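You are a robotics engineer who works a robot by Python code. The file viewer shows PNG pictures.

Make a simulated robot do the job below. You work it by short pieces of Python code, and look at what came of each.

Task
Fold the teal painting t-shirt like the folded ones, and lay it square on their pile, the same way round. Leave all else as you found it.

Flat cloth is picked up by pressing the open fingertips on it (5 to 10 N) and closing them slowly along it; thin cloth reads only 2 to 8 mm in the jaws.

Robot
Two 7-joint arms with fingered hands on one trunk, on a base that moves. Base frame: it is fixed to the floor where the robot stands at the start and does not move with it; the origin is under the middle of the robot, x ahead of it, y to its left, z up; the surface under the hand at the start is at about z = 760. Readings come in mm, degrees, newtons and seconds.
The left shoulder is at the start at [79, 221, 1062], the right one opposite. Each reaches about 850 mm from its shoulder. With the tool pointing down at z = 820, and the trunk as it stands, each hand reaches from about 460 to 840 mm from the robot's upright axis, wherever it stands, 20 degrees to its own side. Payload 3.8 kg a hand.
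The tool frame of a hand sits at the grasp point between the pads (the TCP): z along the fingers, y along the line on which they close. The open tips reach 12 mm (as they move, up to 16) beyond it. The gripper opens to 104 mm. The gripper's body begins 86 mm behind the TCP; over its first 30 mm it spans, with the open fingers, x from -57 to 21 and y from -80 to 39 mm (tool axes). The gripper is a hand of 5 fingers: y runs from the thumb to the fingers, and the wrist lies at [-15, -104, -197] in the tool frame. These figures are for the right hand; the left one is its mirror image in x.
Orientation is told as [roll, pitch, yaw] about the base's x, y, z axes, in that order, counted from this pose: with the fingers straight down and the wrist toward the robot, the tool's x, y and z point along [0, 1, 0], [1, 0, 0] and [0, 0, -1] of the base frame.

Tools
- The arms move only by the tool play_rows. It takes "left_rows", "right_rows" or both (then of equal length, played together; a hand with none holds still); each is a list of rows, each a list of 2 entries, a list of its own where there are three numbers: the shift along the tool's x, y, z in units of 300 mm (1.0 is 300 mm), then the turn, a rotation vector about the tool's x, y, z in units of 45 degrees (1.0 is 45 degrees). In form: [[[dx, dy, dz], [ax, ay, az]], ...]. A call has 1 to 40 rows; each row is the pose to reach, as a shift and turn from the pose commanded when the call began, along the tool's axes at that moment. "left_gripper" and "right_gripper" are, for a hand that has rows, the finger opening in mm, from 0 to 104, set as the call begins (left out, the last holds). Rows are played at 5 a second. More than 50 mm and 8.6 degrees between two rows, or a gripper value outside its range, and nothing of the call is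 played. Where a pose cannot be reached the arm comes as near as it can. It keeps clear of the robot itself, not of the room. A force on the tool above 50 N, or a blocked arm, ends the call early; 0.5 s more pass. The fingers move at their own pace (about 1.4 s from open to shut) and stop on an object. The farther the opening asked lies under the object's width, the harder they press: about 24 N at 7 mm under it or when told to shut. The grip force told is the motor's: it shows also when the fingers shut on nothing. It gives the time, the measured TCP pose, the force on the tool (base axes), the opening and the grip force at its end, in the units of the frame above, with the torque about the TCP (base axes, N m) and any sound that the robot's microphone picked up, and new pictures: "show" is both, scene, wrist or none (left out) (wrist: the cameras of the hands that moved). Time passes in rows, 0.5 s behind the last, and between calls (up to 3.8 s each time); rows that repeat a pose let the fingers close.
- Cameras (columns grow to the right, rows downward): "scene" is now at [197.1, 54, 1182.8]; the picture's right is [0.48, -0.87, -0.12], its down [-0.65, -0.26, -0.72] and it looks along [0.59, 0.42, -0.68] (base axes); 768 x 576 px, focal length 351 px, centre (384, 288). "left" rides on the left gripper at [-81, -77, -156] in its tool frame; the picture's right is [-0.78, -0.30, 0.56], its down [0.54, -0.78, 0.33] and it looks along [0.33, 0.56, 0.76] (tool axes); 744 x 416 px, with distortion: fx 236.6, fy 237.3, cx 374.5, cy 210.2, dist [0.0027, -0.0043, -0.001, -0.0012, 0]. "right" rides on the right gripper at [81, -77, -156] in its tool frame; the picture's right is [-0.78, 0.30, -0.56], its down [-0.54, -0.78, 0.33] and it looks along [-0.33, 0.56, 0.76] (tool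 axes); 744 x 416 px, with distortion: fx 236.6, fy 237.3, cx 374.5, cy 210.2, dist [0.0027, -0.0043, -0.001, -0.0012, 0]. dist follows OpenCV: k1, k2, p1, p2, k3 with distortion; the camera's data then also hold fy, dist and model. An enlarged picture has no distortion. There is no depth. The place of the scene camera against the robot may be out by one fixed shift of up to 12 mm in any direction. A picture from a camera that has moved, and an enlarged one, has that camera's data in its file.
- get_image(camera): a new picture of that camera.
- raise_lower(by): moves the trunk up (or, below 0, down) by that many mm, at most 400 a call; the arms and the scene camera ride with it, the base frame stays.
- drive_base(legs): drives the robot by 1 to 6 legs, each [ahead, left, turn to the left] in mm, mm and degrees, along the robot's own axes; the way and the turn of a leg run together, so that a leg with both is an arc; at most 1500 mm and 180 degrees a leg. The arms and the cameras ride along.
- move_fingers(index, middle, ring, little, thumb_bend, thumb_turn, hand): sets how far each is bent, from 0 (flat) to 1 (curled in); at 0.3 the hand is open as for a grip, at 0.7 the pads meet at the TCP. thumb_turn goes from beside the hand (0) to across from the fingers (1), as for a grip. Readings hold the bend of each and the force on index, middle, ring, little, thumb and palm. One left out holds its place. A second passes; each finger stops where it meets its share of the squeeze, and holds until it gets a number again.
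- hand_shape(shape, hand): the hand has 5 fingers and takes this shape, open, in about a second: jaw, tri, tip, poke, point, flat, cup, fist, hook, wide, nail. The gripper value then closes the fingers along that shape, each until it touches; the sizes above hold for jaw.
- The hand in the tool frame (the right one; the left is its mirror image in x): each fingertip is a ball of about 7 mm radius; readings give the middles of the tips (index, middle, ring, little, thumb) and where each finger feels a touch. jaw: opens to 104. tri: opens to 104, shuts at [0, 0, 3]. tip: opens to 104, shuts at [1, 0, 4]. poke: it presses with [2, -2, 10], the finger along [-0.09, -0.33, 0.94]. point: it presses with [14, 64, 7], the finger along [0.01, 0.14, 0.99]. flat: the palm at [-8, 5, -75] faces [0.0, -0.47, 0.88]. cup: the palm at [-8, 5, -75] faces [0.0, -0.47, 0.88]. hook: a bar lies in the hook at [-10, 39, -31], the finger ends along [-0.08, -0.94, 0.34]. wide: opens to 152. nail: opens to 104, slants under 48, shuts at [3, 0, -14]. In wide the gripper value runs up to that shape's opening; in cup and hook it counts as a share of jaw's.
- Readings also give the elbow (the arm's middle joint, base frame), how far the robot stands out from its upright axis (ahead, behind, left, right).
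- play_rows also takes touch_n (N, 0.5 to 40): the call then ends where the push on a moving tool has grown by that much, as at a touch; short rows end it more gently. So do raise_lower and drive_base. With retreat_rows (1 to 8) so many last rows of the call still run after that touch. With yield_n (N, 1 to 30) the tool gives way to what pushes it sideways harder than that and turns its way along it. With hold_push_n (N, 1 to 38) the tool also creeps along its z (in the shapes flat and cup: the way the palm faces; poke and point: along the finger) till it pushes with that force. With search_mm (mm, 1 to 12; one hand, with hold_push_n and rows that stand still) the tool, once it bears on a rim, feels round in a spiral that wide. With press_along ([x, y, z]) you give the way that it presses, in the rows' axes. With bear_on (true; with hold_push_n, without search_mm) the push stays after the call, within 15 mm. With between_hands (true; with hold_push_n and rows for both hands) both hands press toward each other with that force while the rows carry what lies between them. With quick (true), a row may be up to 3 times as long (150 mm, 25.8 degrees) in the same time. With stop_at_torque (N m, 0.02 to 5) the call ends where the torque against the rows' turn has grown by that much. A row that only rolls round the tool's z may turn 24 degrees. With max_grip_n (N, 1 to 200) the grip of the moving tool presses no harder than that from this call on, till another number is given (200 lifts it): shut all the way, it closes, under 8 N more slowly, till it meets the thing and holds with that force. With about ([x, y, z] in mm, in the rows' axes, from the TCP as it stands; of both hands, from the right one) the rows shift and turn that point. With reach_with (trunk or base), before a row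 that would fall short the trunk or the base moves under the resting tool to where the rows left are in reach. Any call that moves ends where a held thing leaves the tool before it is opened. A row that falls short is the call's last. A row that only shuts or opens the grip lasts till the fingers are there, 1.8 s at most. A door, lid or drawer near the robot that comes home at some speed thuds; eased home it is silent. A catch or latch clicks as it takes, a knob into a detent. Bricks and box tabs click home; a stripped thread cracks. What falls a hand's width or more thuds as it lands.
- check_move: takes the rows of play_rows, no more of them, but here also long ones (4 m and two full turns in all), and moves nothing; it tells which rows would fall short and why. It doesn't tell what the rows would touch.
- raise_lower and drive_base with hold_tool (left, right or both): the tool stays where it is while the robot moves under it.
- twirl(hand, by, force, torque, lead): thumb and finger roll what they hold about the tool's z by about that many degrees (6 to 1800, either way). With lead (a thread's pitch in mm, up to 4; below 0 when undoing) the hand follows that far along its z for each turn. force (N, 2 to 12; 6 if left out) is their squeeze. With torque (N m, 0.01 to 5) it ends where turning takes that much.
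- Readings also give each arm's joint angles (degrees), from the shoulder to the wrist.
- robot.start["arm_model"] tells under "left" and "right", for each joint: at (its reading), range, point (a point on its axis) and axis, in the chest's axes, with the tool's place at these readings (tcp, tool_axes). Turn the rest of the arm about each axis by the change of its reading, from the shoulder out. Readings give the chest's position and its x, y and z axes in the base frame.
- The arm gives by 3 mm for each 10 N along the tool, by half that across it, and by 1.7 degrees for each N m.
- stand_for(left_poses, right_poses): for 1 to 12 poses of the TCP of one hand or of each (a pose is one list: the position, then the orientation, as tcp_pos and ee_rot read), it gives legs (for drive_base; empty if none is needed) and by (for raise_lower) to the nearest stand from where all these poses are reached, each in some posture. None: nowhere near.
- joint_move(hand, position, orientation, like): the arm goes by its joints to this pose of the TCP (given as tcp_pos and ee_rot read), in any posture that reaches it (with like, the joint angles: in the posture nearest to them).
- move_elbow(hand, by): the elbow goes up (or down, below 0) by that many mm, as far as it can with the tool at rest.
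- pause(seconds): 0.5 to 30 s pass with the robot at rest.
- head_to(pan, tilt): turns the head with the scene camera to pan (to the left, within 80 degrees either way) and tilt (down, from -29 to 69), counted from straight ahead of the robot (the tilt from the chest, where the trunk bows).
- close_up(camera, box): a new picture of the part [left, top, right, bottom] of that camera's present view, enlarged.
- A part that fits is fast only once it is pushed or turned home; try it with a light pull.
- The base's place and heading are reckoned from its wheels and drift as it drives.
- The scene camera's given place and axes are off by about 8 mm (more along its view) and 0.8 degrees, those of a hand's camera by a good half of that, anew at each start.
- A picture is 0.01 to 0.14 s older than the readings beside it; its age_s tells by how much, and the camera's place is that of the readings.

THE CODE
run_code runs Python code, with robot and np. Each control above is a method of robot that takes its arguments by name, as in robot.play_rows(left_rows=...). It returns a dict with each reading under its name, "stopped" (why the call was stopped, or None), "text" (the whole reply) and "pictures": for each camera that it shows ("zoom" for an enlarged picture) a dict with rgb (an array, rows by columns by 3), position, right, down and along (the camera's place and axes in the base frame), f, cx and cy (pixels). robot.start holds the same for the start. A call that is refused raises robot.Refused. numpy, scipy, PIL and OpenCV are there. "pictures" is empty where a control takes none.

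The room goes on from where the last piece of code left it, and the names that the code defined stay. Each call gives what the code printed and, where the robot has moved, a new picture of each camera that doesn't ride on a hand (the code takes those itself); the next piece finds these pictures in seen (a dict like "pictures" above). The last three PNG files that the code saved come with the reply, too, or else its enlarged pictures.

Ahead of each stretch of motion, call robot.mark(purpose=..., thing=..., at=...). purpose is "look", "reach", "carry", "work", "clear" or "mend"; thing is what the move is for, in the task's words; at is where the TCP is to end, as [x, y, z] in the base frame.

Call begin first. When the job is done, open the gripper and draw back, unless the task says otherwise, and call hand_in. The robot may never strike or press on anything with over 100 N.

Request:
begin()

```text
The code runs in /workdir/runs/start0.
time_s: 0.0
left_tcp_pos: [334.9, 409.9, 931.4]
left_ee_rot: [-0.2, -0.1, 0.0]
left_force: [-0.1, -0.6, 0.4]
left_torque: [0.0, 0.0, 0.01]
left_grip_width: 103.7
left_grip_force: 0.0
left_shape: jaw
left_bend: [0.3, 0.3, 0.3, 0.3, 0.3, 0.97]
left_finger forces: [0.1, 0.0, 0.0, 0.0, 0.0, 0.0]
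left_fingertips: [[-5.1, 58.9, 3.1], [10.6, 59.3, 3.7], [27.7, 60.7, 0.3], [42.9, 57.3, -19.1], [0.1, -59.2, 1.9]]
left_joint angles: [-8.5, 43.8, 63.6, 141.3, 73.1, -104.0, 8.1]
left_elbow: [20.0, 442.1, 878.6]
right_tcp_pos: [599.8, -57.8, 908.8]
right_ee_rot: [0.0, 0.0, 0.0]
right_force: [-0.5, -0.2, -0.7]
right_torque: [0.01, 0.0, -0.04]
right_grip_width: 103.7
right_grip_force: 0.1
right_shape: jaw
right_bend: [0.3, 0.3, 0.3, 0.3, 0.3, 0.97]
right_finger forces: [0.1, 0.0, 0.0, 0.1, 0.0, 0.0]
right_fingertips: [[5.9, 57.9, 3.1], [-11.4, 58.9, 4.5], [-28.2, 58.9, 0.3], [-42.8, 57.5, -17.8], [0.1, -59.2, 2.1]]
right_joint angles: [63.3, 7.9, -31.4, 100.0, 13.6, -106.2, 33.6]
right_elbow: [318.3, -245.8, 891.5]
trunk travel left (down, up): [-150.0, 306.0]
robot x, y, heading: [1.3, -1.1, -0.1]
stands out: [677.0, 318.0, 508.0, 311.0]
chest position: [40.4, 0.2, 1072.4]
chest axes: [[0.97, 0.0, -0.243], [0.0, 1.0, -0.0001], [0.243, 0.0001, 0.97]]
head pan, tilt: [29.6, 31.3]
at 0 s; pictures: scene
```

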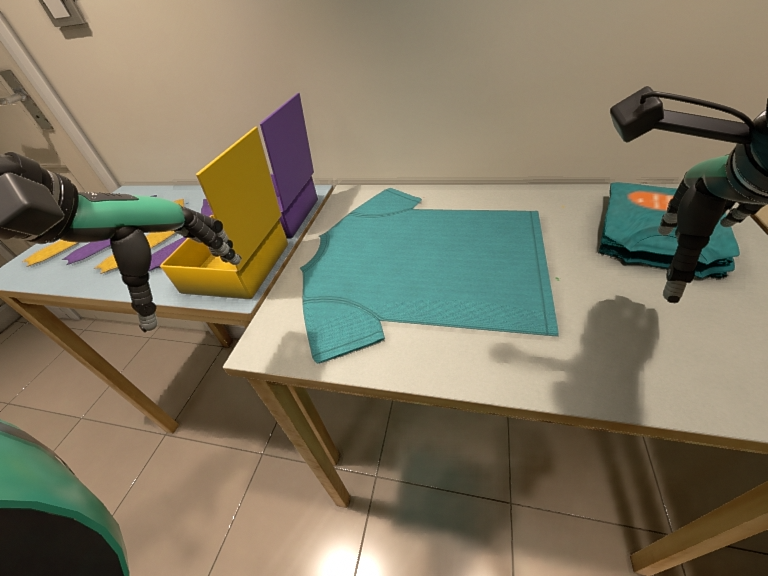

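```python
print(robot.start.keys())
p=robot.start['pictures']['scene']
print({k:v for k,v in p.items() if k!='rgb'})
print(robot.start['arm_model'])
from PIL import Image
def save(pic,name):
    Image.fromarray(pic['rgb']).save(name)
z=robot.close_up(camera='scene',box=[570,150,768,300]); save(z['pictures']['zoom'],'a.png'); zp=z['pictures']['zoom']
print({k:v for k,v in zp.items() if k!='rgb'})
z=robot.close_up(camera='scene',box=[270,160,590,400]); save(z['pictures']['zoom'],'b.png'); zs=z['pictures']['zoom']
print({k:v for k,v in zs.items() if k!='rgb'})
r=robot.get_image(camera='right'); save(r['pictures']['right'],'c.png')
```

```text
dict_keys(['stopped', 'text', 'time_s', 'left_tcp_pos', 'left_ee_rot', 'left_force', 'left_torque', 'left_grip_width', 'left_grip_force', 'left_shape', 'left_bend', 'left_finger forces', 'left_fingertips', 'left_joint angles', 'left_elbow', 'right_tcp_pos', 'right_ee_rot', 'right_force', 'right_torque', 'right_grip_width', 'right_grip_force', 'right_shape', 'right_bend', 'right_finger forces', 'right_fingertips', 'right_joint angles', 'right_elbow', 'trunk travel left (down, up)', 'robot x, y, heading', 'stands out', 'chest position', 'chest axes', 'head pan, tilt', 'pictures', 'arm_model'])
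{'position': array([ 197.1,   54. , 1182.8]), 'right': array([ 0.4795, -0.8693, -0.12  ]), 'down': array([-0.6456, -0.2568, -0.7192]), 'along': array([ 0.5943,  0.4224, -0.6844]), 'f': 350.9, 'cx': 384.0, 'cy': 288.0, 'age_s': 0.056}
{'left': {'at': [-8.53, 43.83, 63.56, 141.3, 73.12, -103.98, 8.11], 'range': [[-66.0, 170.0], [-23.0, 147.0], [-147.0, 147.0], [2.0, 144.0], [-164.0, 164.0], [-115.0, 115.0], [-172.0, 172.0]], 'point': [[39.7, 152.0, 0.2], [39.7, 221.0, 0.2], [30.3, 281.7, -62.3], [24.2, 442.3, -191.9], [78.2, 455.7, -98.1], [171.0, 425.3, 102.4], [213.8, 425.2, 67.8]], 'axis': [[0.0, -1.0, -0.0001], [0.989, 0.0, -0.148], [0.1068, -0.6926, 0.7134], [0.8399, -0.3212, -0.4375], [-0.4161, 0.1366, -0.899], [-0.0896, -0.99, -0.109], [-0.7776, 0.0011, 0.6288]], 'slides': [False, False, False, False, False, False, False], 'tcp': [320.2, 410.0, -63.6], 'tool_axes': [[0.0009, 1.0, -0.0008], [0.9701, -0.0007, 0.2426], [0.2426, -0.0009, -0.9701]]}, 'right': {'at': [63.31, 7.9, -31.41, 100.04, 13.58, -106.17, 33.63], 'range': [[-66.0, 170.0], [-23.0, 147.0], [-147.0, 147.0], [2.0, 144.0], [-164.0, 164.0], [-115.0, 115.0], [-172.0, 172.0]], 'point': [[39.7, -152.2, 0.2], [39.7, -221.2, 0.2], [117.2, -233.3, -38.8], [311.4, -246.1, -108.1], [369.5, -191.6, -33.6], [433.3, -72.9, 144.1], [476.0, -72.9, 109.5]], 'axis': [[0.0, -1.0, -0.0001], [-0.449, 0.0001, -0.8935], [0.885, -0.1375, -0.4448], [0.1291, -0.8454, 0.5183], [0.286, 0.5322, 0.7968], [0.3485, -0.8324, 0.4309], [0.7776, 0.0001, -0.6288]], 'slides': [False, False, False, False, False, False, False], 'tcp': [582.4, -57.9, -21.9], 'tool_axes': [[-0.0003, 1.0, -0.0002], [0.9701, 0.0004, 0.2426], [0.2426, -0.0002, -0.9701]]}}
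{'position': array([ 197.1,   54. , 1182.8]), 'right': array([ 0.4795, -0.8693, -0.12  ]), 'down': array([-0.6456, -0.2568, -0.7192]), 'along': array([ 0.5943,  0.4224, -0.6844]), 'f': 1347.5, 'cx': -706.6, 'cy': 529.9, 'age_s': 0.056}
{'position': array([ 197.1,   54. , 1182.8]), 'right': array([ 0.4795, -0.8693, -0.12  ]), 'down': array([-0.6456, -0.2568, -0.7192]), 'along': array([ 0.5943,  0.4224, -0.6844]), 'f': 842.2, 'cx': 273.6, 'cy': 307.2, 'age_s': 0.056}
at 0 s; pictures: a.png, b.png, c.png
```

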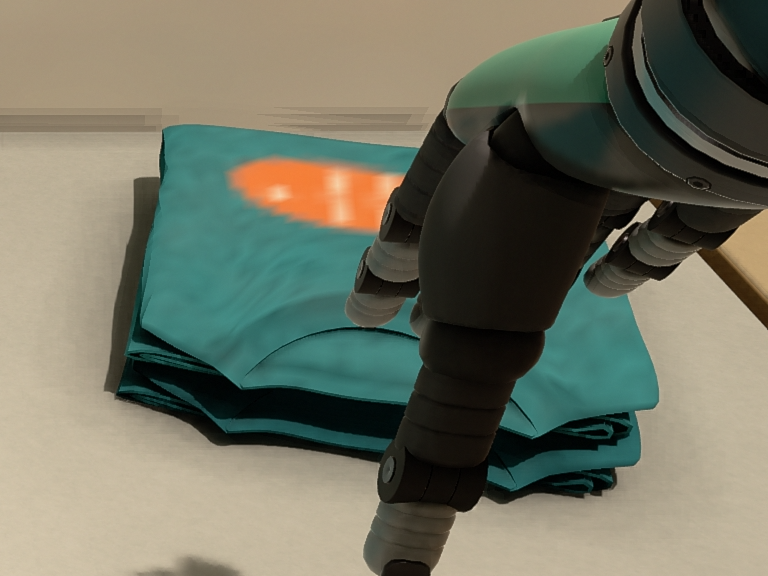

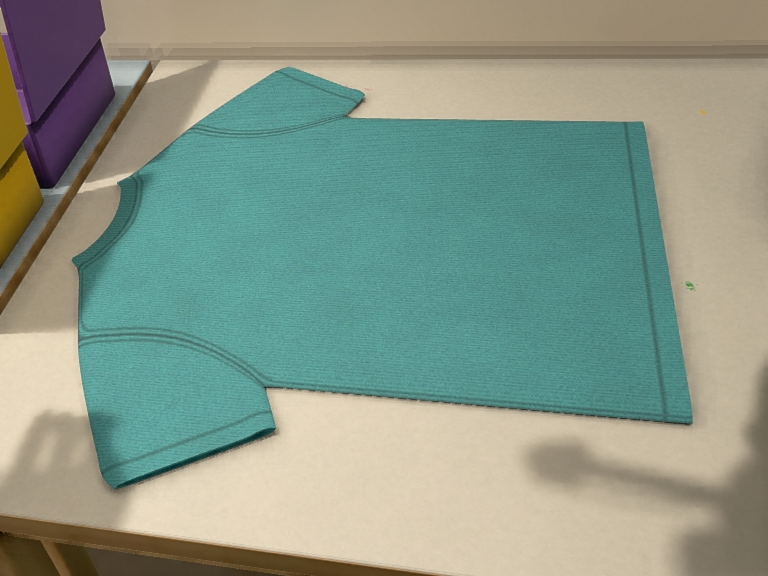

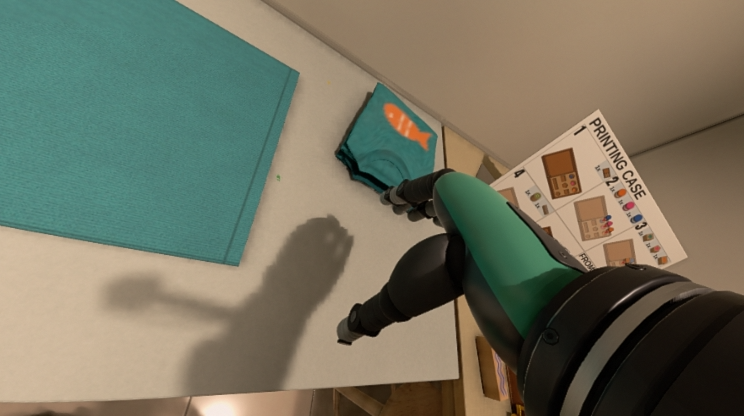

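```python
z=robot.close_up(camera='right',box=[320,70,460,210]); save(z['pictures']['zoom'],'a.png'); zr=z['pictures']['zoom']
print({k:v for k,v in zr.items() if k!='rgb'})
z=robot.close_up(camera='scene',box=[590,215,690,290]); save(z['pictures']['zoom'],'b.png'); zq=z['pictures']['zoom']
r=robot.get_image(camera='left'); save(r['pictures']['left'],'c.png'); pl=r['pictures']['left']
print({k:v for k,v in pl.items() if k!='rgb'})
pr=robot.get_image(camera='right')['pictures']['right']
print({k:v for k,v in pr.items() if k!='rgb'})
```

```text
{'position': array([ 522.4,   24.5, 1063.5]), 'right': array([ 0.2958, -0.7761,  0.557 ]), 'down': array([-0.778 , -0.534 , -0.3309]), 'along': array([ 0.5543, -0.3355, -0.7618]), 'f': 707.6, 'cx': 325.3, 'cy': 417.3, 'age_s': 0.022}
{'position': array([ 258.7,  328.9, 1086.3]), 'right': array([-0.2971, -0.7764, -0.5558]), 'down': array([-0.7766,  0.5352, -0.3325]), 'along': array([ 0.5555,  0.3329, -0.762 ]), 'f': 236.6, 'cx': 374.5, 'cy': 210.2, 'fy': 237.3, 'dist': array([ 0.0027, -0.0043, -0.001 , -0.0012,  0.    ]), 'model': 'radial', 'age_s': 0.035}
{'position': array([ 522.4,   24.5, 1063.5]), 'right': array([ 0.2958, -0.7761,  0.557 ]), 'down': array([-0.778 , -0.534 , -0.3309]), 'along': array([ 0.5543, -0.3355, -0.7618]), 'f': 236.6, 'cx': 374.5, 'cy': 210.2, 'fy': 237.3, 'dist': array([ 0.0027, -0.0043, -0.001 , -0.0012,  0.    ]), 'model': 'radial', 'age_s': 0.022}
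at 0 s; pictures: a.png, b.png, c.png
```

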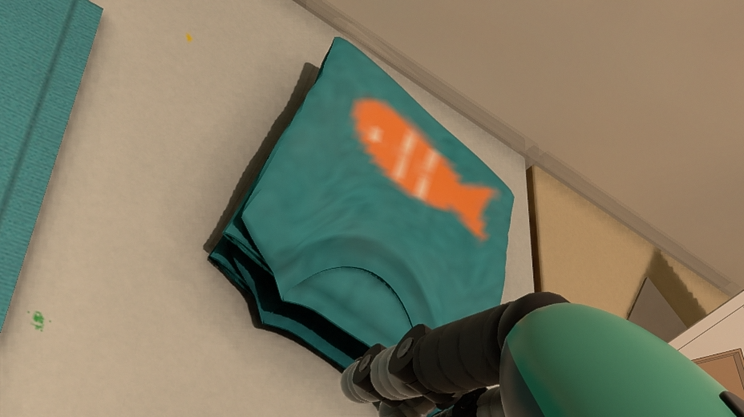

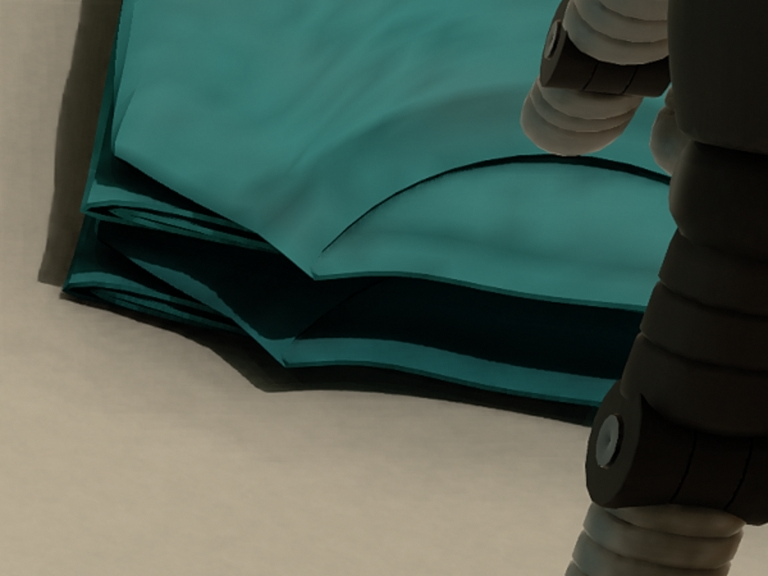

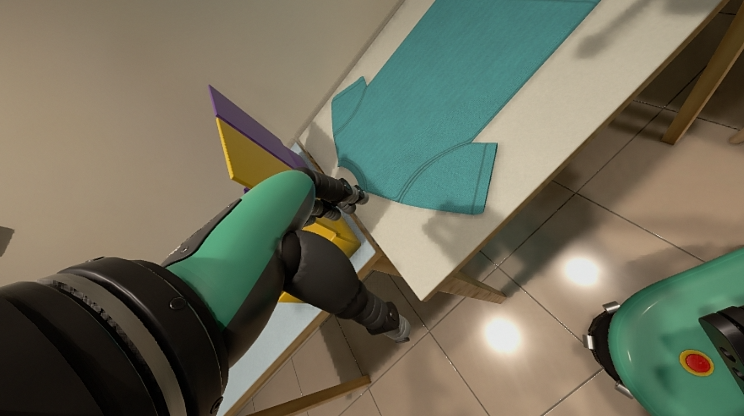

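```python
import cv2
from scipy.spatial.transform import Rotation as Rot
def proj(pic,P):
    P=np.asarray(P,float); d=P-np.asarray(pic['position'])
    x=d@np.asarray(pic['right']); y=d@np.asarray(pic['down']); z=d@np.asarray(pic['along'])
    z=np.where(z<1,1e-3,z)
    x=x/z;y=y/z
    if 'dist' in pic and pic['dist'] is not None:
        k1,k2,p1,p2,k3=pic['dist']; r2=x*x+y*y; r2=np.minimum(r2,6)
        s=1+k1*r2+k2*r2*r2+k3*r2**3
        x,y=x*s+2*p1*x*y+p2*(r2+2*x*x), y*s+p1*(r2+2*y*y)+2*p2*x*y
    return np.stack([pic['cx']+pic['f']*x, pic['cy']+pic.get('fy',pic['f'])*y],-1)
def ray(pic,u,v):
    if 'dist' in pic and pic['dist'] is not None:
        K=np.array([[pic['f'],0,pic['cx']],[0,pic.get('fy',pic['f']),pic['cy']],[0,0,1.]])
        x,y=cv2.undistortPoints(np.array([[[u,v]]],float),K,np.asarray(pic['dist'],float))[0,0]
    else:
        x=(u-pic['cx'])/pic['f']; y=(v-pic['cy'])/pic['f']
    d=x*np.asarray(pic['right'])+y*np.asarray(pic['down'])+np.asarray(pic['along'])
    return np.asarray(pic['position'],float), d/np.linalg.norm(d)
def bp(pic,u,v,z=760):
    o,d=ray(pic,u,v); return o+d*(z-o[2])/d[2]
def tri(*obs):
    A=np.zeros((3,3));b=np.zeros(3)
    rs=[ray(*o) for o in obs]
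    for o,d in rs:
        M=np.eye(3)-np.outer(d,d);A+=M;b+=M@o
    P=np.linalg.solve(A,b)
    return P,[float(np.linalg.norm(np.cross(P-o,d))) for o,d in rs]
def ortho(pic,xr=(350,950),yr=(-300,600),z=760,s=1.2,grid=50):
    # image: up=+x, left=+y
    W=int((yr[1]-yr[0])*s);H=int((xr[1]-xr[0])*s)
    jj,ii=np.meshgrid(np.arange(W),np.arange(H))
    P=np.stack([xr[1]-ii/s,yr[1]-jj/s,np.full(ii.shape,float(z))],-1)
    uv=proj(pic,P).astype(np.float32)
    im=cv2.remap(np.ascontiguousarray(pic['rgb']),uv[...,0]-0.5,uv[...,1]-0.5,cv2.INTER_CUBIC)
    if grid:
        ov=im.copy()
        for x in range(int(np.ceil(xr[0]/grid)*grid),xr[1]+1,grid):
            i=int(round((xr[1]-x)*s)); cv2.line(ov,(0,i),(W,i),(255,255,255),1)
        for y in range(int(np.ceil(yr[0]/grid)*grid),yr[1]+1,grid):
            j=int(round((yr[1]-y)*s)); cv2.line(ov,(j,0),(j,H),(255,255,255),1)
        im=cv2.addWeighted(ov,0.3,im,0.7,0)
        for x in range(int(np.ceil(xr[0]/grid)*grid),xr[1]+1,grid):
            i=int(round((xr[1]-x)*s)); cv2.putText(im,str(x),(2,i-2),0,0.4,(255,0,0),1)
        for y in range(int(np.ceil(yr[0]/grid)*grid),yr[1]+1,grid):
            j=int(round((yr[1]-y)*s)); cv2.putText(im,str(y),(j+2,H-4),0,0.4,(255,0,0),1)
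    return im
def sv(im,n): Image.fromarray(im).save(n)
ps=p
sv(ortho(ps),'a.png'); sv(ortho(pr),'b.png'); sv(ortho(pl),'c.png')
np.set_printoptions(precision=1,suppress=True)
pts={'hem_near':(692,423),'hem_far':(644,122),'pit_near':(266,387),'pit_far':(348,117),'slv_near_low':(276,431),'slv_near_top':(113,489),'slv_far_low':(365,95),'slv_far_top':(288,67),'neck_near':(72,260),'neck_far':(118,183),'sh_near':(78,338),'sh_far':(193,127)}
for k,v in pts.items(): print(k,bp(zs,*v,762))
print(tri((zs,692,423),(pr,238,266)),tri((zs,644,122),(pr,299,72)))
print(tri((zs,113,489),(pl,483,214)),tri((zs,276,431),(pl,497,143)))
print('pile far-left',tri((zp,165,126),(zr,336,37)))
print('pile near-left top',tri((zp,141,326),(zr,242,217)))
print('pile neck-left top',tri((zp,242,388),(zr,282,301)))
print('pile neck-left 2nd',tri((zp,227,433),(zr,255,326)))
print('pile bottom corner',tri((zp,116,395),(zr,208,258)))
print('pile mid corner',tri((zp,126,354),(zr,223,235)))
print('eye',tri((zp,279,192),(zr,375,135)))
```

```text
hem_near [568.4  31.6 762. ]
hem_far [885.4 124.2 762. ]
pit_near [493.2 281.3 762. ]
pit_far [815.3 372.9 762. ]
slv_near_low [463.7 257.4 762. ]
slv_near_top [384.4 328.5 762. ]
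slv_far_low [856.6 374.2 762. ]
slv_far_top [884.8 474.3 762. ]
neck_near [549.7 495.  762. ]
neck_far [651.8 523.8 762. ]
sh_near [480.2 432.9 762. ]
sh_far [753.7 508.5 762. ]
(array([576.6,  25.9, 752.4]), [5.244955852865972, 5.244955852865967]) (array([930.3, 126. , 732.1]), [3.490784370446531, 3.490784370446508])
(array([383.2, 324.4, 768.7]), [1.6369497401973518, 1.6369497401973787]) (array([463. , 255.5, 767.5]), [2.3832048665637164, 2.3832048665637844])
pile far-left (array([984.1,   2.5, 791.3]), [6.434811636233338, 6.434811636233327])
pile near-left top (array([797.1,  -3.8, 790.3]), [6.222946847324681, 6.222946847324715])
pile neck-left top (array([763.8, -43.2, 791.8]), [5.45087392643912, 5.450873926439204])
pile neck-left 2nd (array([756.4, -42.6, 772.4]), [3.987093354686969, 3.9870933546870466])
pile bottom corner (array([790.7,  -3.6, 755.6]), [6.095119301218976, 6.095119301218981])
pile mid corner (array([788.4,  -1.4, 780.2]), [6.1543648156599495, 6.154364815659936])
eye (array([891.9, -44.5, 814.1]), [5.618281078414412, 5.618281078414459])
at 0 s; pictures: a.png, b.png, c.png
```

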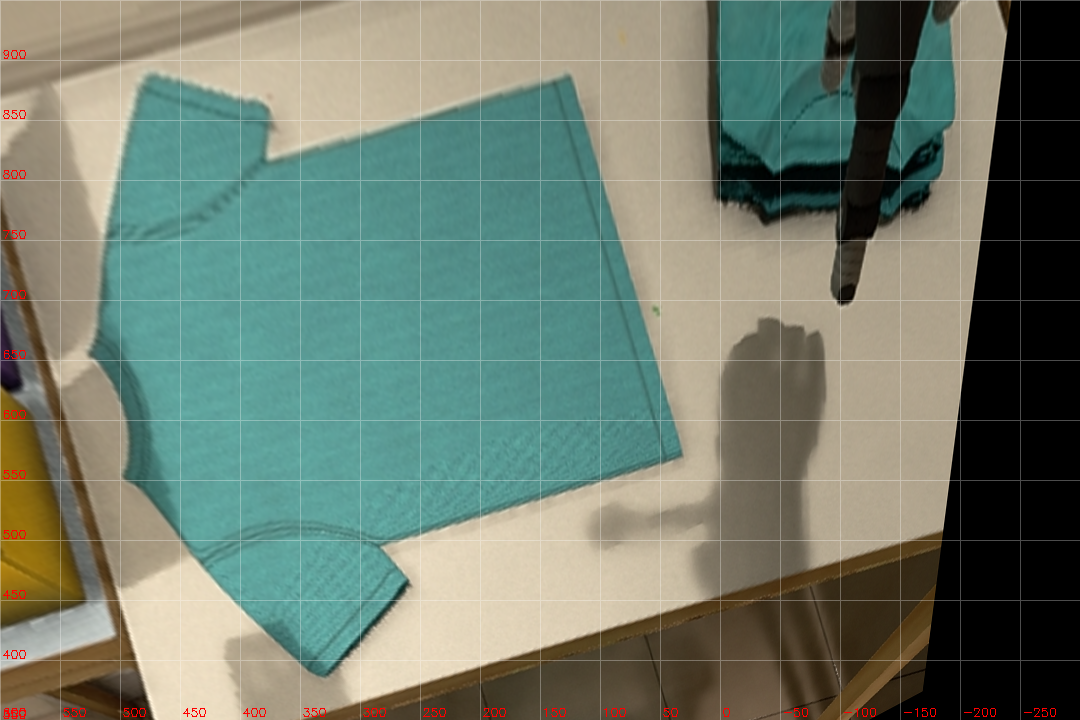

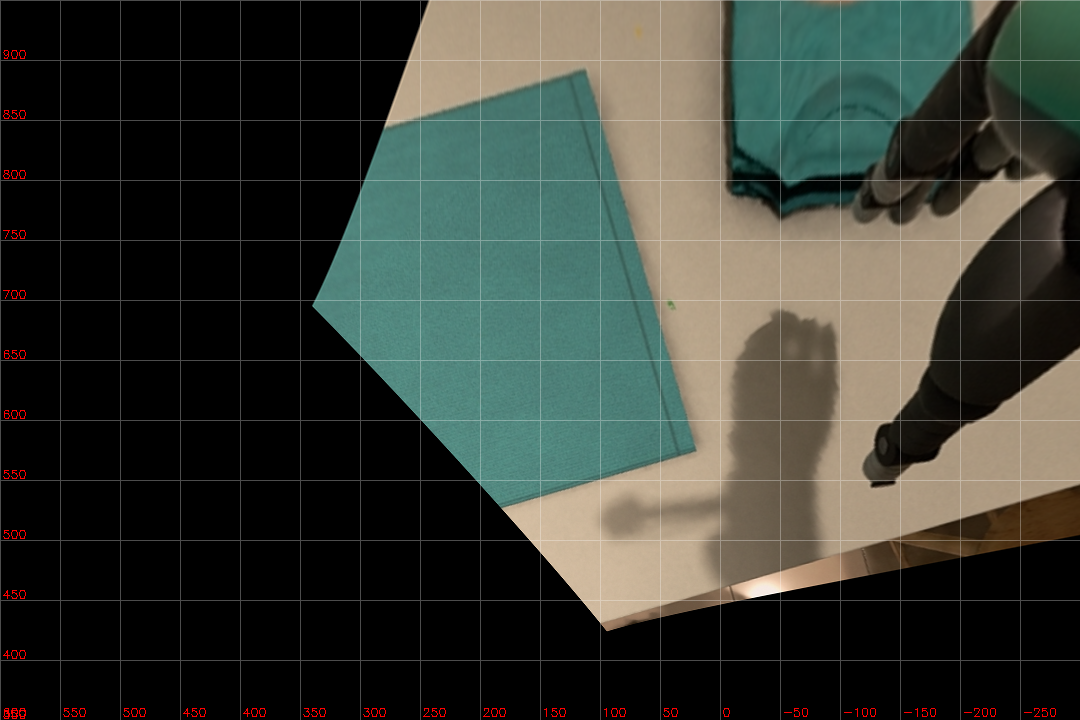

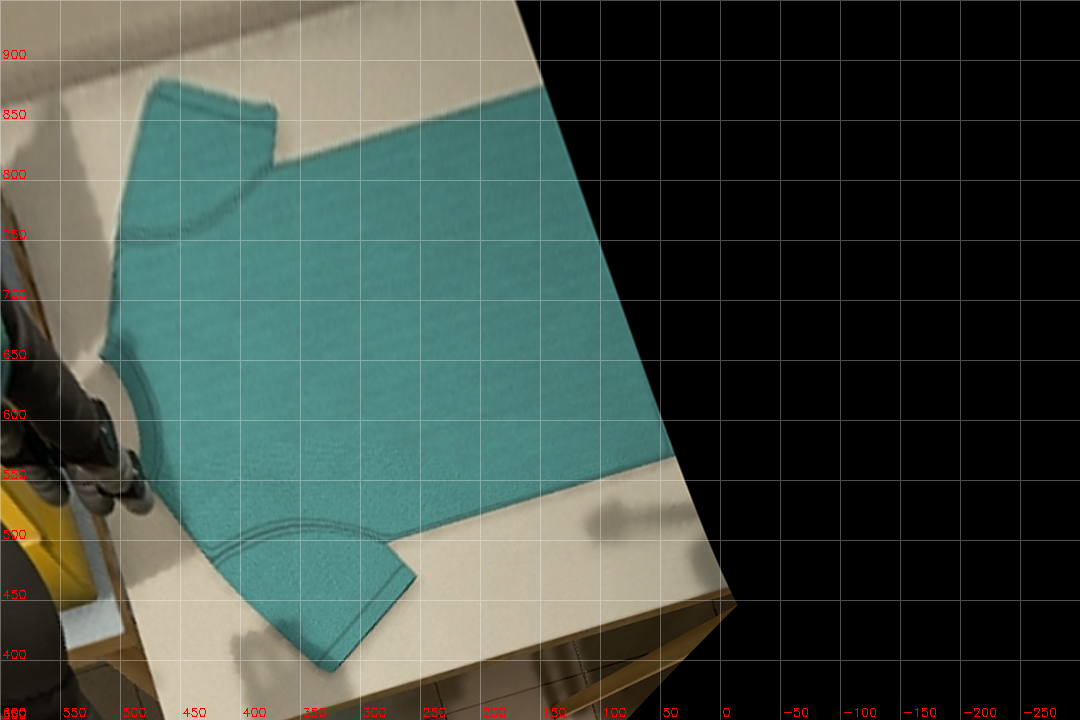

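```python
for zz in (780,790,800):
    print(zz)
    for k,v in {'nl':(141,326),'nr':(657,405),'neckl':(242,388),'neckr':(535,437),'farl':(165,126),'far_mid':(415,148),'r_mid':(627,298)}.items(): print(' S',k,bp(zp,*v,zz))
    for k,v in {'nl':(242,217),'neckl':(282,301),'farl':(336,37),'farr':(513,195),'r_mid':(501,300)}.items(): print(' R',k,bp(zr,*v,zz))
print('bottom',bp(zp,116,395,760),bp(zp,616,487,760),bp(zr,208,258,760))
sv(ortho(zp,xr=(700,1100),yr=(-300,100),z=795,s=2),'a.png'); sv(ortho(zr,xr=(700,1100),yr=(-300,100),z=795,s=2),'b.png')
z=robot.close_up(camera='scene',box=[680,225,750,285]); save(z['pictures']['zoom'],'c.png'); zq2=z['pictures']['zoom']
```

```text
780
 S nl [811.8   1.1 780. ]
 S nr [ 818.  -182.2  780. ]
 S neckl [778.1 -40.4 780. ]
 S neckr [ 781.1 -141.   780. ]
 S farl [1006.4    7.6  780. ]
 S far_mid [1013.4 -104.5  780. ]
 S r_mid [ 896.7 -179.4  780. ]
 R nl [808.2 -11.4 780. ]
 R neckl [776.3 -52.1 780. ]
 R farl [1003.6   -5.2  780. ]
 R farr [1009.9 -183.1  780. ]
 R r_mid [ 899.7 -194.7  780. ]
790
 S nl [796.6   2.4 790. ]
 S nr [ 802.6 -176.4  790. ]
 S neckl [763.7 -38.1 790. ]
 S neckr [ 766.6 -136.2  790. ]
 S farl [986.3   8.8 790. ]
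 S far_mid [ 993.2 -100.6  790. ]
 S r_mid [ 879.3 -173.6  790. ]
 R nl [798.1 -10.2 790. ]
 R neckl [767.3 -49.4 790. ]
 R farl [986.6  -4.1 790. ]
 R farr [ 992.7 -175.8  790. ]
 R r_mid [ 886.4 -187.   790. ]
800
 S nl [781.3   3.7 800. ]
 S nr [ 787.2 -170.5  800. ]
 S neckl [749.3 -35.8 800. ]
 S neckr [ 752.1 -131.3  800. ]
 S farl [966.3   9.9 800. ]
 S far_mid [972.9 -96.6 800. ]
 S r_mid [ 861.9 -167.9  800. ]
 R nl [788.1  -8.9 800. ]
 R neckl [758.4 -46.7 800. ]
 R farl [969.7  -3.1 800. ]
 R farr [ 975.5 -168.5  800. ]
 R r_mid [ 873.1 -179.2  800. ]
bottom [783.9   3.1 760. ] [ 786.  -175.3  760. ] [787.3  -9.2 760. ]
at 0 s; pictures: a.png, b.png, c.png
```

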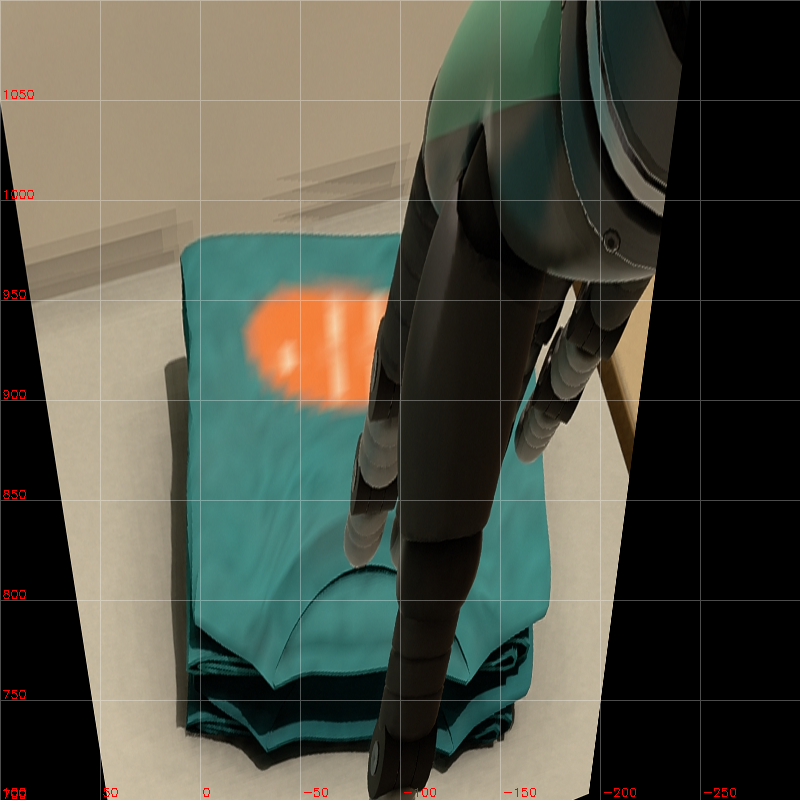

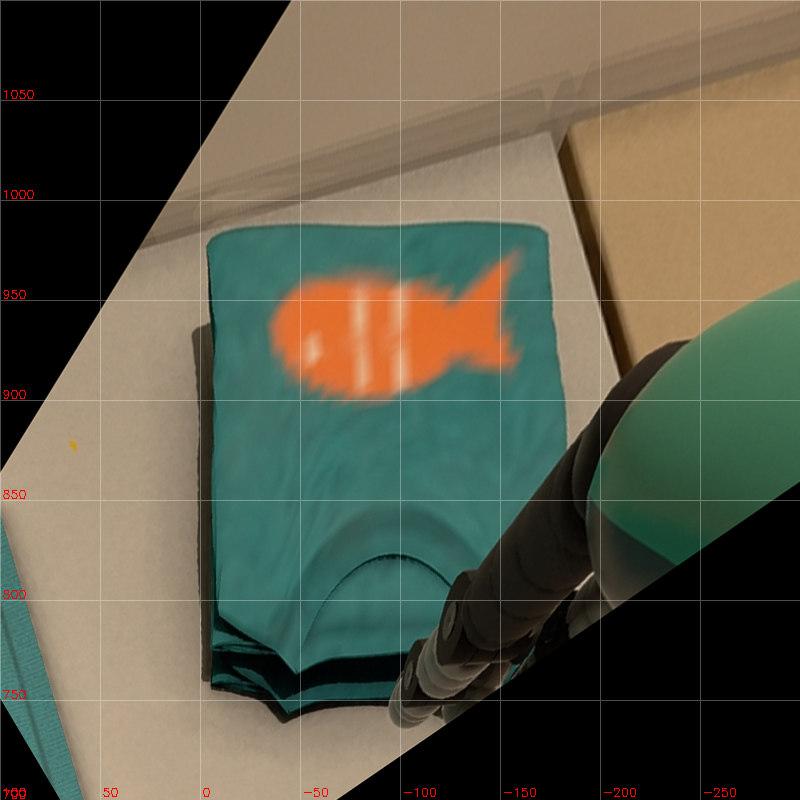

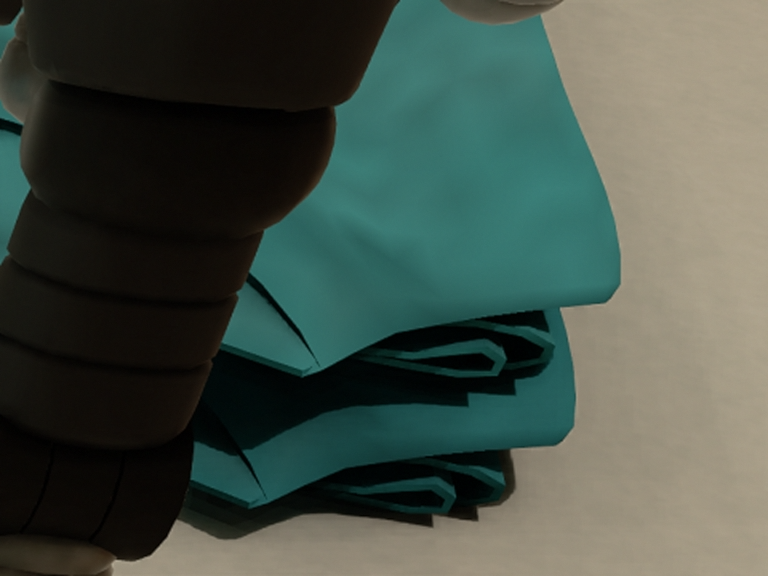

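```python
R0=np.array([[0,1,0],[1,0,0],[0,0,-1.]]).T
def RM(rpy): return Rot.from_euler('xyz',rpy,degrees=True).as_matrix()@R0
def RPY(R): return Rot.from_matrix(R@R0.T).as_euler('xyz',degrees=True)
TH=16.2
U=np.array([np.cos(np.radians(TH)),np.sin(np.radians(TH)),0]);V=np.array([-U[1],U[0],0]);Z=np.array([0,0,1.])
def W(u,v,z): return u*U+v*V+z*Z
def UV(P): P=np.asarray(P);return np.stack([P@U,P@V,P@Z],-1)
AM=robot.start['arm_model']
def fk(hand,q):
    m=AM[hand];R=np.eye(3);t=np.zeros(3);pts=[];axs=[]
    for i in range(7):
        a=np.array(m['axis'][i]);a=a/np.linalg.norm(a);pt=np.array(m['point'][i])
        pts.append(R@pt+t);axs.append(R@a)
        Ri=Rot.from_rotvec(a*np.radians(q[i]-m['at'][i])).as_matrix()
        t=R@(pt-Ri@pt)+t;R=R@Ri
    return R@np.array(m['tcp'])+t,R@np.array(m['tool_axes']).T,np.array(pts),np.array(axs)
def ik(hand,p,R,q0,it=60):
    m=AM[hand];lo,hi=np.array(m['range']).T;lo=lo+3;hi=hi-3;q=np.array(q0,float)
    for k in range(it):
        pp,RR,pts,axs=fk(hand,q)
        e=np.r_[(p-pp)/300,Rot.from_matrix(R@RR.T).as_rotvec()]
        if np.linalg.norm(e)<1e-3:break
        J=np.vstack([np.cross(axs,pp-pts).T/300,axs.T])
        free=np.ones(7)
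        for _ in range(3):
            Jf=J*free
            dq=np.degrees(Jf.T@np.linalg.solve(Jf@Jf.T+1e-3*np.eye(6),e))
            bad=((q>=hi-1e-6)&(dq>0))|((q<=lo+1e-6)&(dq<0))
            if not bad.any():break
            free[bad]=0
        dq*=min(1,15/max(1e-9,np.abs(dq).max()))
        q=np.clip(q+dq,lo,hi)
    return q,np.linalg.norm(e[:3])*300,np.degrees(np.linalg.norm(e[3:]))
st=robot.start
C=np.array(st['chest axes']).T;cp=np.array(st['chest position'])
for h in('left','right'):
    pp,RR,pts,_=fk(h,st[h+'_joint angles']);print(C@pp+cp,RPY(C@RR),C@pts[3]+cp,C@pts[5]+cp)
def pose(u,v,z,yaw=0,pitch=0,roll=0): return list(W(u,v,z))+[roll,pitch,TH+yaw]
print(robot.stand_for(left_poses=[pose(495,190,770),pose(630,190,900),pose(770,190,785)],right_poses=[pose(575,-105,770),pose(630,-105,830),pose(690,-105,780)]))
print(robot.stand_for(left_poses=[pose(945,190,770),pose(810,190,900),pose(670,190,785)],right_poses=[pose(865,-105,770),pose(810,-105,830),pose(750,-105,780)]))
print(robot.stand_for(left_poses=[pose(495,190,770),pose(630,190,900),pose(945,190,770),pose(810,190,900)],right_poses=[pose(575,-105,770),pose(630,-105,830),pose(865,-105,770),pose(810,-105,830)]))
# table and neighbours
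for k,v in {'table near-left':(223,367),'table near r':(767,441),'table far-left':(334,185),'far':(600,184)}.items(): print(k,UV(bp(ps,*v,760)))
print('leg left',UV(bp(ps,344,505,0)),'leg right',UV(bp(ps,636,570,0)))
print('right edge',UV(bp(pr,443,127,760)),UV(bp(pr,458,378,760)))
print('lid yellow',[UV(tri((ps,*a),(pl,*b))[0]) for a,b in [((197,173),(232,178)),((256,127),(217,118)),((300,93),(209,85))]])
print('base front',bp(pl,600,330,250),bp(pl,620,290,250),bp(pl,610,370,250))
```

```text
[335.5 410.4 933. ] [-0.1 -0.   0. ] [ 17.3 442.4 880.2] [ 230.9  425.6 1130.2]
[599.9 -57.9 909.3] [-0.   0.1  0. ] [ 316.2 -245.9  891.9] [ 495.9  -72.8 1106.7]
{'stopped': None, 'text': 'legs: [[150.0, 150.0, 0.0]]\nby: 100.0', 'legs': [[150.0, 150.0, 0.0]], 'by': 100.0, 'pictures': {}}
{'stopped': None, 'text': 'legs: [[225.0, 75.0, 0.0], [0.0, 0.0, 15.0]]\nby: 0.0', 'legs': [[225.0, 75.0, 0.0], [0.0, 0.0, 15.0]], 'by': 0.0, 'pictures': {}}
{'stopped': None, 'text': 'legs: None\nby: None', 'legs': None, 'by': None, 'pictures': {}}
table near-left [435.6 354.5 760. ]
table near r [ 438.4 -320.1  760. ]
table far-left [1001.9  365.1  760. ]
far [1001.4 -264.3  760. ]
leg left [454.6 324.6   0. ] leg right [ 458.  -449.7    0. ]
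right edge [ 992.1 -506.2  760. ] [ 442.8 -494.5  760. ]
lid yellow [array([ 563.3,  346.6, 1005.7]), array([ 729.2,  349.6, 1003.3]), array([923.2, 354.2, 999.2])]
base front [187.2 248.8 250. ] [247.9 158.2 250. ] [111.5 283.6 250. ]
at 0 s; pictures: scene
```

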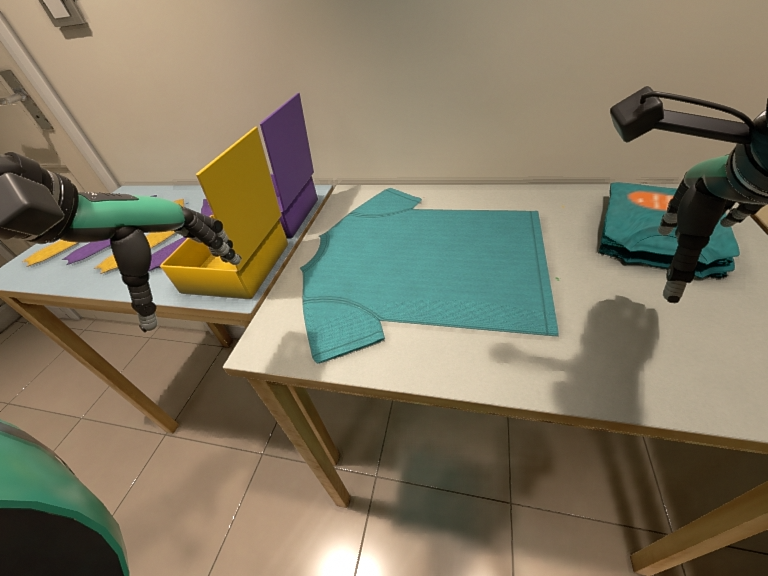

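```python
def Rz(a): return Rot.from_euler('z',a,degrees=True).as_matrix()
def Ry(a): return Rot.from_euler('y',a,degrees=True).as_matrix()
def chest_for(u,v,hd,dz=0,pitch=14.06,x=39.):
    Rb=Rz(TH+hd); return W(u,v,0)+Rb@np.array([x,0,1072.4+dz]), Rb@Ry(pitch)
rng=np.random.default_rng(0)
def sols(hand,ps_,ch,n=8):
    cp,C=ch;p=C.T@(np.array(ps_[:3])-cp);R=C.T@RM(ps_[3:]);out=[]
    seeds=[AM['left']['at'],AM['right']['at'],[30,40,-20,90,20,-80,20],[40,70,-50,90,40,-60,20],[20,20,0,80,0,-80,0]]
    for s in seeds[:n]:
        q,ep,er=ik(hand,p,R,s)
        if ep<2 and er<1:
            _,_,pts,_=fk(hand,q); out.append((q,UV(C@pts[3]+cp)))
    return out
for dz in (0,100):
  for ur in (0,60,120):
    ch=chest_for(ur,30,0,dz)
    row=[]
    for h,P in [('left',pose(495,205,772)),('left',pose(630,205,890)),('left',pose(770,205,785,0,20)),('left',pose(770,205,785,0,35)),('right',pose(580,-110,772)),('right',pose(690,-110,785,0,20)),('right',pose(690,-110,785,0,35))]:
        row.append(len(sols(h,P,ch)))
    print(dz,ur,row)
for dz in (0,100):
  for ur in (150,200,250):
    ch=chest_for(ur,30,0,dz)
    row=[]
    for h,P in [('left',pose(950,205,772)),('left',pose(810,205,890)),('left',pose(660,205,785,0,-45)),('right',pose(860,-110,772)),('right',pose(750,-110,785,0,-45))]:
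        s=sols(h,P,ch);row.append((len(s),s[0][1].round() if s else None))
    print(dz,ur,row)
```

```text
0 0 [5, 5, 0, 0, 5, 4, 0]
0 60 [5, 5, 4, 0, 5, 4, 4]
0 120 [0, 5, 4, 4, 5, 5, 4]
100 0 [5, 5, 0, 0, 5, 5, 0]
100 60 [5, 5, 5, 0, 5, 5, 5]
100 120 [5, 5, 5, 5, 5, 5, 5]
0 150 [(0, None), (5, array([ 449.,  405., 1180.])), (5, array([126., 260., 788.])), (5, array([ 467., -274.,  914.])), (5, array([ 240., -248.,  775.]))]
0 200 [(5, array([533., 320., 937.])), (5, array([ 470.,  410., 1217.])), (5, array([119., 222., 818.])), (5, array([ 490., -305.,  895.])), (5, array([ 232., -224.,  775.]))]
0 250 [(5, array([553., 359., 909.])), (5, array([ 494.,  432., 1223.])), (0, None), (5, array([ 513., -330.,  882.])), (5, array([ 218., -184.,  791.]))]
100 150 [(0, None), (5, array([ 433.,  385., 1002.])), (5, array([120., 223., 891.])), (5, array([ 452., -251.,  983.])), (5, array([ 209., -154.,  872.]))]
100 200 [(5, array([ 527.,  292., 1014.])), (5, array([455., 411., 992.])), (5, array([124., 220., 915.])), (5, array([ 467., -283.,  958.])), (5, array([ 209., -142.,  882.]))]
100 250 [(5, array([537., 336., 976.])), (5, array([476., 434., 988.])), (5, array([132., 235., 945.])), (5, array([ 482., -307.,  942.])), (5, array([ 211., -133.,  900.]))]
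at 0 s; pictures: none, as the robot has not moved
```

```python
def brief(r,keys=('tcp_pos','ee_rot','force','grip_width','grip_force','elbow','joint angles')):
    global last
    last=r
    print('t',r.get('time_s'),'stopped',r['stopped'])
    for h in('left','right'):
        if h+'_tcp_pos' in r:
            print(h,'uv',UV(r[h+'_tcp_pos']),{k:r.get(h+'_'+k) for k in keys if k not in('tcp_pos','elbow')},'elbow uv',UV(r[h+'_elbow']))
robot.mark(purpose='reach',thing='teal t-shirt, near sleeve and hem corner',at=list(W(495,205,772)))
r=robot.raise_lower(by=100)
r=robot.drive_base(legs=[[54,39,16.3]])
r=robot.head_to(pan=0,tilt=42)
brief(r);print(r['text'])
```

```text
t 4.8 stopped None
left uv [ 395.6  442.2 1031.7] {'ee_rot': [-0.1, 0.1, 16.5], 'force': [-0.4, 0.2, 0.6], 'grip_width': 103.7, 'grip_force': 0.0, 'joint angles': [-5.6, 43.4, 50.8, 137.1, 64.5, -105.2, 7.2]} elbow uv [ 78.6 467.5 979.1]
right uv [ 660.6  -24.  1008.4] {'ee_rot': [0.0, 0.3, 16.5], 'force': [0.5, 0.1, 0.8], 'grip_width': 103.7, 'grip_force': 0.0, 'joint angles': [55.4, 1.1, -25.6, 90.6, 6.3, -101.1, 26.0]} elbow uv [ 341.2 -181.7  999.9]
time_s: 4.8
left_tcp_pos: [256.5, 535.0, 1031.7]
left_ee_rot: [-0.1, 0.1, 16.5]
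left_force: [-0.4, 0.2, 0.6]
left_torque: [0.0, 0.01, 0.01]
left_grip_width: 103.7
left_grip_force: 0.0
left_shape: jaw
left_bend: [0.3, 0.3, 0.3, 0.3, 0.3, 0.97]
left_finger forces: [0.0, 0.0, 0.0, 0.0, 0.1, 0.0]
left_fingertips: [[-5.1, 58.9, 3.1], [10.6, 59.3, 3.7], [27.7, 60.7, 0.3], [42.9, 57.3, -19.1], [0.1, -59.2, 1.9]]
left_joint angles: [-5.6, 43.4, 50.8, 137.1, 64.5, -105.2, 7.2]
left_elbow: [-55.0, 470.9, 979.1]
right_tcp_pos: [641.1, 161.3, 1008.4]
right_ee_rot: [0.0, 0.3, 16.5]
right_force: [0.5, 0.1, 0.8]
right_torque: [0.01, -0.01, -0.01]
right_grip_width: 103.7
right_grip_force: 0.0
right_shape: jaw
right_bend: [0.3, 0.3, 0.3, 0.3, 0.3, 0.97]
right_finger forces: [0.0, 0.0, 0.0, 0.1, 0.1, 0.0]
right_fingertips: [[5.9, 57.9, 3.1], [-11.4, 58.9, 4.5], [-28.2, 58.9, 0.3], [-42.8, 57.5, -17.8], [0.1, -59.2, 2.1]]
right_joint angles: [55.4, 1.1, -25.6, 90.6, 6.3, -101.1, 26.0]
right_elbow: [378.3, -79.3, 999.9]
trunk travel left (down, up): [-250.0, 206.0]
robot x, y, heading: [50.3, 46.7, 17.0]
stands out: [677.0, 381.0, 506.0, 361.0]
chest position: [53.7, 46.6, 1178.5]
chest axes: [[0.9526, 0.2825, -0.1129], [-0.2843, 0.9587, -0.0001], [0.1082, 0.0322, 0.9936]]
head pan, tilt: [0.0, 42.0]
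at 5 s; pictures: scene
```

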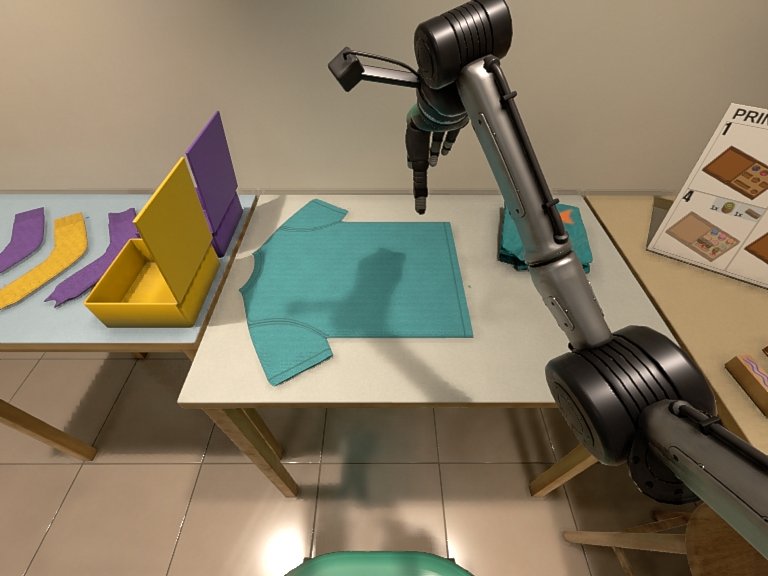

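```python
def orthoUV(pic,ur=(420,1020),vr=(-480,420),z=762,s=1.2,grid=50):
    Wd=int((vr[1]-vr[0])*s);H=int((ur[1]-ur[0])*s)
    jj,ii=np.meshgrid(np.arange(Wd),np.arange(H))
    P=(ur[1]-ii/s)[...,None]*U+(vr[1]-jj/s)[...,None]*V+z*Z
    uv=proj(pic,P).astype(np.float32)
    im=cv2.remap(np.ascontiguousarray(pic['rgb']),uv[...,0]-0.5,uv[...,1]-0.5,cv2.INTER_CUBIC)
    if grid:
        ov=im.copy()
        xs=range(int(np.ceil(ur[0]/grid)*grid),ur[1]+1,grid);ys=range(int(np.ceil(vr[0]/grid)*grid),vr[1]+1,grid)
        for x in xs: i=int(round((ur[1]-x)*s)); cv2.line(ov,(0,i),(Wd,i),(255,255,255),1)
        for y in ys: j=int(round((vr[1]-y)*s)); cv2.line(ov,(j,0),(j,H),(255,255,255),1)
        im=cv2.addWeighted(ov,0.3,im,0.7,0)
        for x in xs: i=int(round((ur[1]-x)*s)); cv2.putText(im,str(x),(2,i-2),0,0.4,(255,0,0),1)
        for y in ys: j=int(round((vr[1]-y)*s)); cv2.putText(im,str(y),(j+2,H-4),0,0.4,(255,0,0),1)
    return im
def cam(c): return robot.get_image(camera=c)['pictures'][c]
def zoom(c,box): return robot.close_up(camera=c,box=[int(b) for b in box])['pictures']['zoom']
def tealmask(rgb):
    a=rgb.astype(int); return ((a[...,1]-a[...,0]>18)&(a[...,2]-a[...,0]>12)&(np.abs(a[...,1]-a[...,2])<0.3*a[...,1])).astype(np.uint8)
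def outline(pic,z=762,eps=3,ur=(420,1020),vr=(-200,400)):
    im=orthoUV(pic,ur,vr,z,2,0);m=cv2.morphologyEx(tealmask(im),cv2.MORPH_OPEN,np.ones((3,3)))
    c=max(cv2.findContours(m,cv2.RETR_EXTERNAL,cv2.CHAIN_APPROX_NONE)[0],key=cv2.contourArea)
    a=cv2.approxPolyDP(c,eps*2,True)[:,0];return np.c_[ur[1]-a[:,1]/2,vr[1]-a[:,0]/2]
zs2=zoom('scene',[210,180,510,405]);pl2=cam('left');pr2=cam('right')
print(outline(zs2).tolist());print(outline(pl2).tolist());print(outline(pr2).tolist())
sv(orthoUV(zs2),'a.png');sv(orthoUV(pl2),'b.png');sv(orthoUV(pr2),'c.png')
print(seen['scene']['position'],UV(bp(seen['scene'],370,552,250)))
```

```text
[[978.0, 218.5], [893.5, 269.0], [787.0, 313.0], [774.5, 323.0], [765.0, 316.5], [729.5, 308.0], [693.0, 311.0], [666.5, 323.0], [646.5, 308.0], [558.0, 271.5], [470.0, 219.0], [462.5, 208.0], [516.5, 123.0], [521.5, 120.0], [552.5, 135.0], [555.0, 132.5], [557.5, -125.5], [887.0, -123.5], [888.0, 135.5], [924.5, 124.0], [932.5, 126.5], [981.5, 208.0]]
[[974.0, 211.0], [961.0, 225.0], [895.5, 263.0], [783.0, 309.0], [772.5, 317.5], [739.5, 306.0], [708.0, 304.0], [681.0, 309.0], [664.0, 318.0], [652.5, 307.5], [547.5, 263.0], [475.0, 219.0], [464.0, 205.5], [520.0, 119.0], [555.5, 132.0], [558.5, -78.0], [565.0, -83.5], [664.0, -39.0], [883.0, 42.5], [882.5, 135.5], [890.5, 136.5], [919.5, 123.5], [928.0, 125.0], [971.0, 198.0]]
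[[980.0, 205.0], [896.0, 256.0], [795.0, 297.0], [777.5, 309.5], [752.0, 298.0], [730.5, 294.5], [695.5, 297.5], [670.0, 309.5], [648.5, 294.0], [590.5, 271.0], [481.5, 174.5], [523.0, 109.0], [559.5, 123.0], [562.5, -134.0], [622.5, -137.0], [635.5, -131.5], [650.0, -137.5], [887.0, -134.0], [890.0, 123.0], [895.0, 125.5], [931.0, 113.5], [981.0, 192.5]]
[ 190.9   87.7 1288.8] [291.   64.6 250. ]
at 5 s; pictures: a.png, b.png, c.png
```

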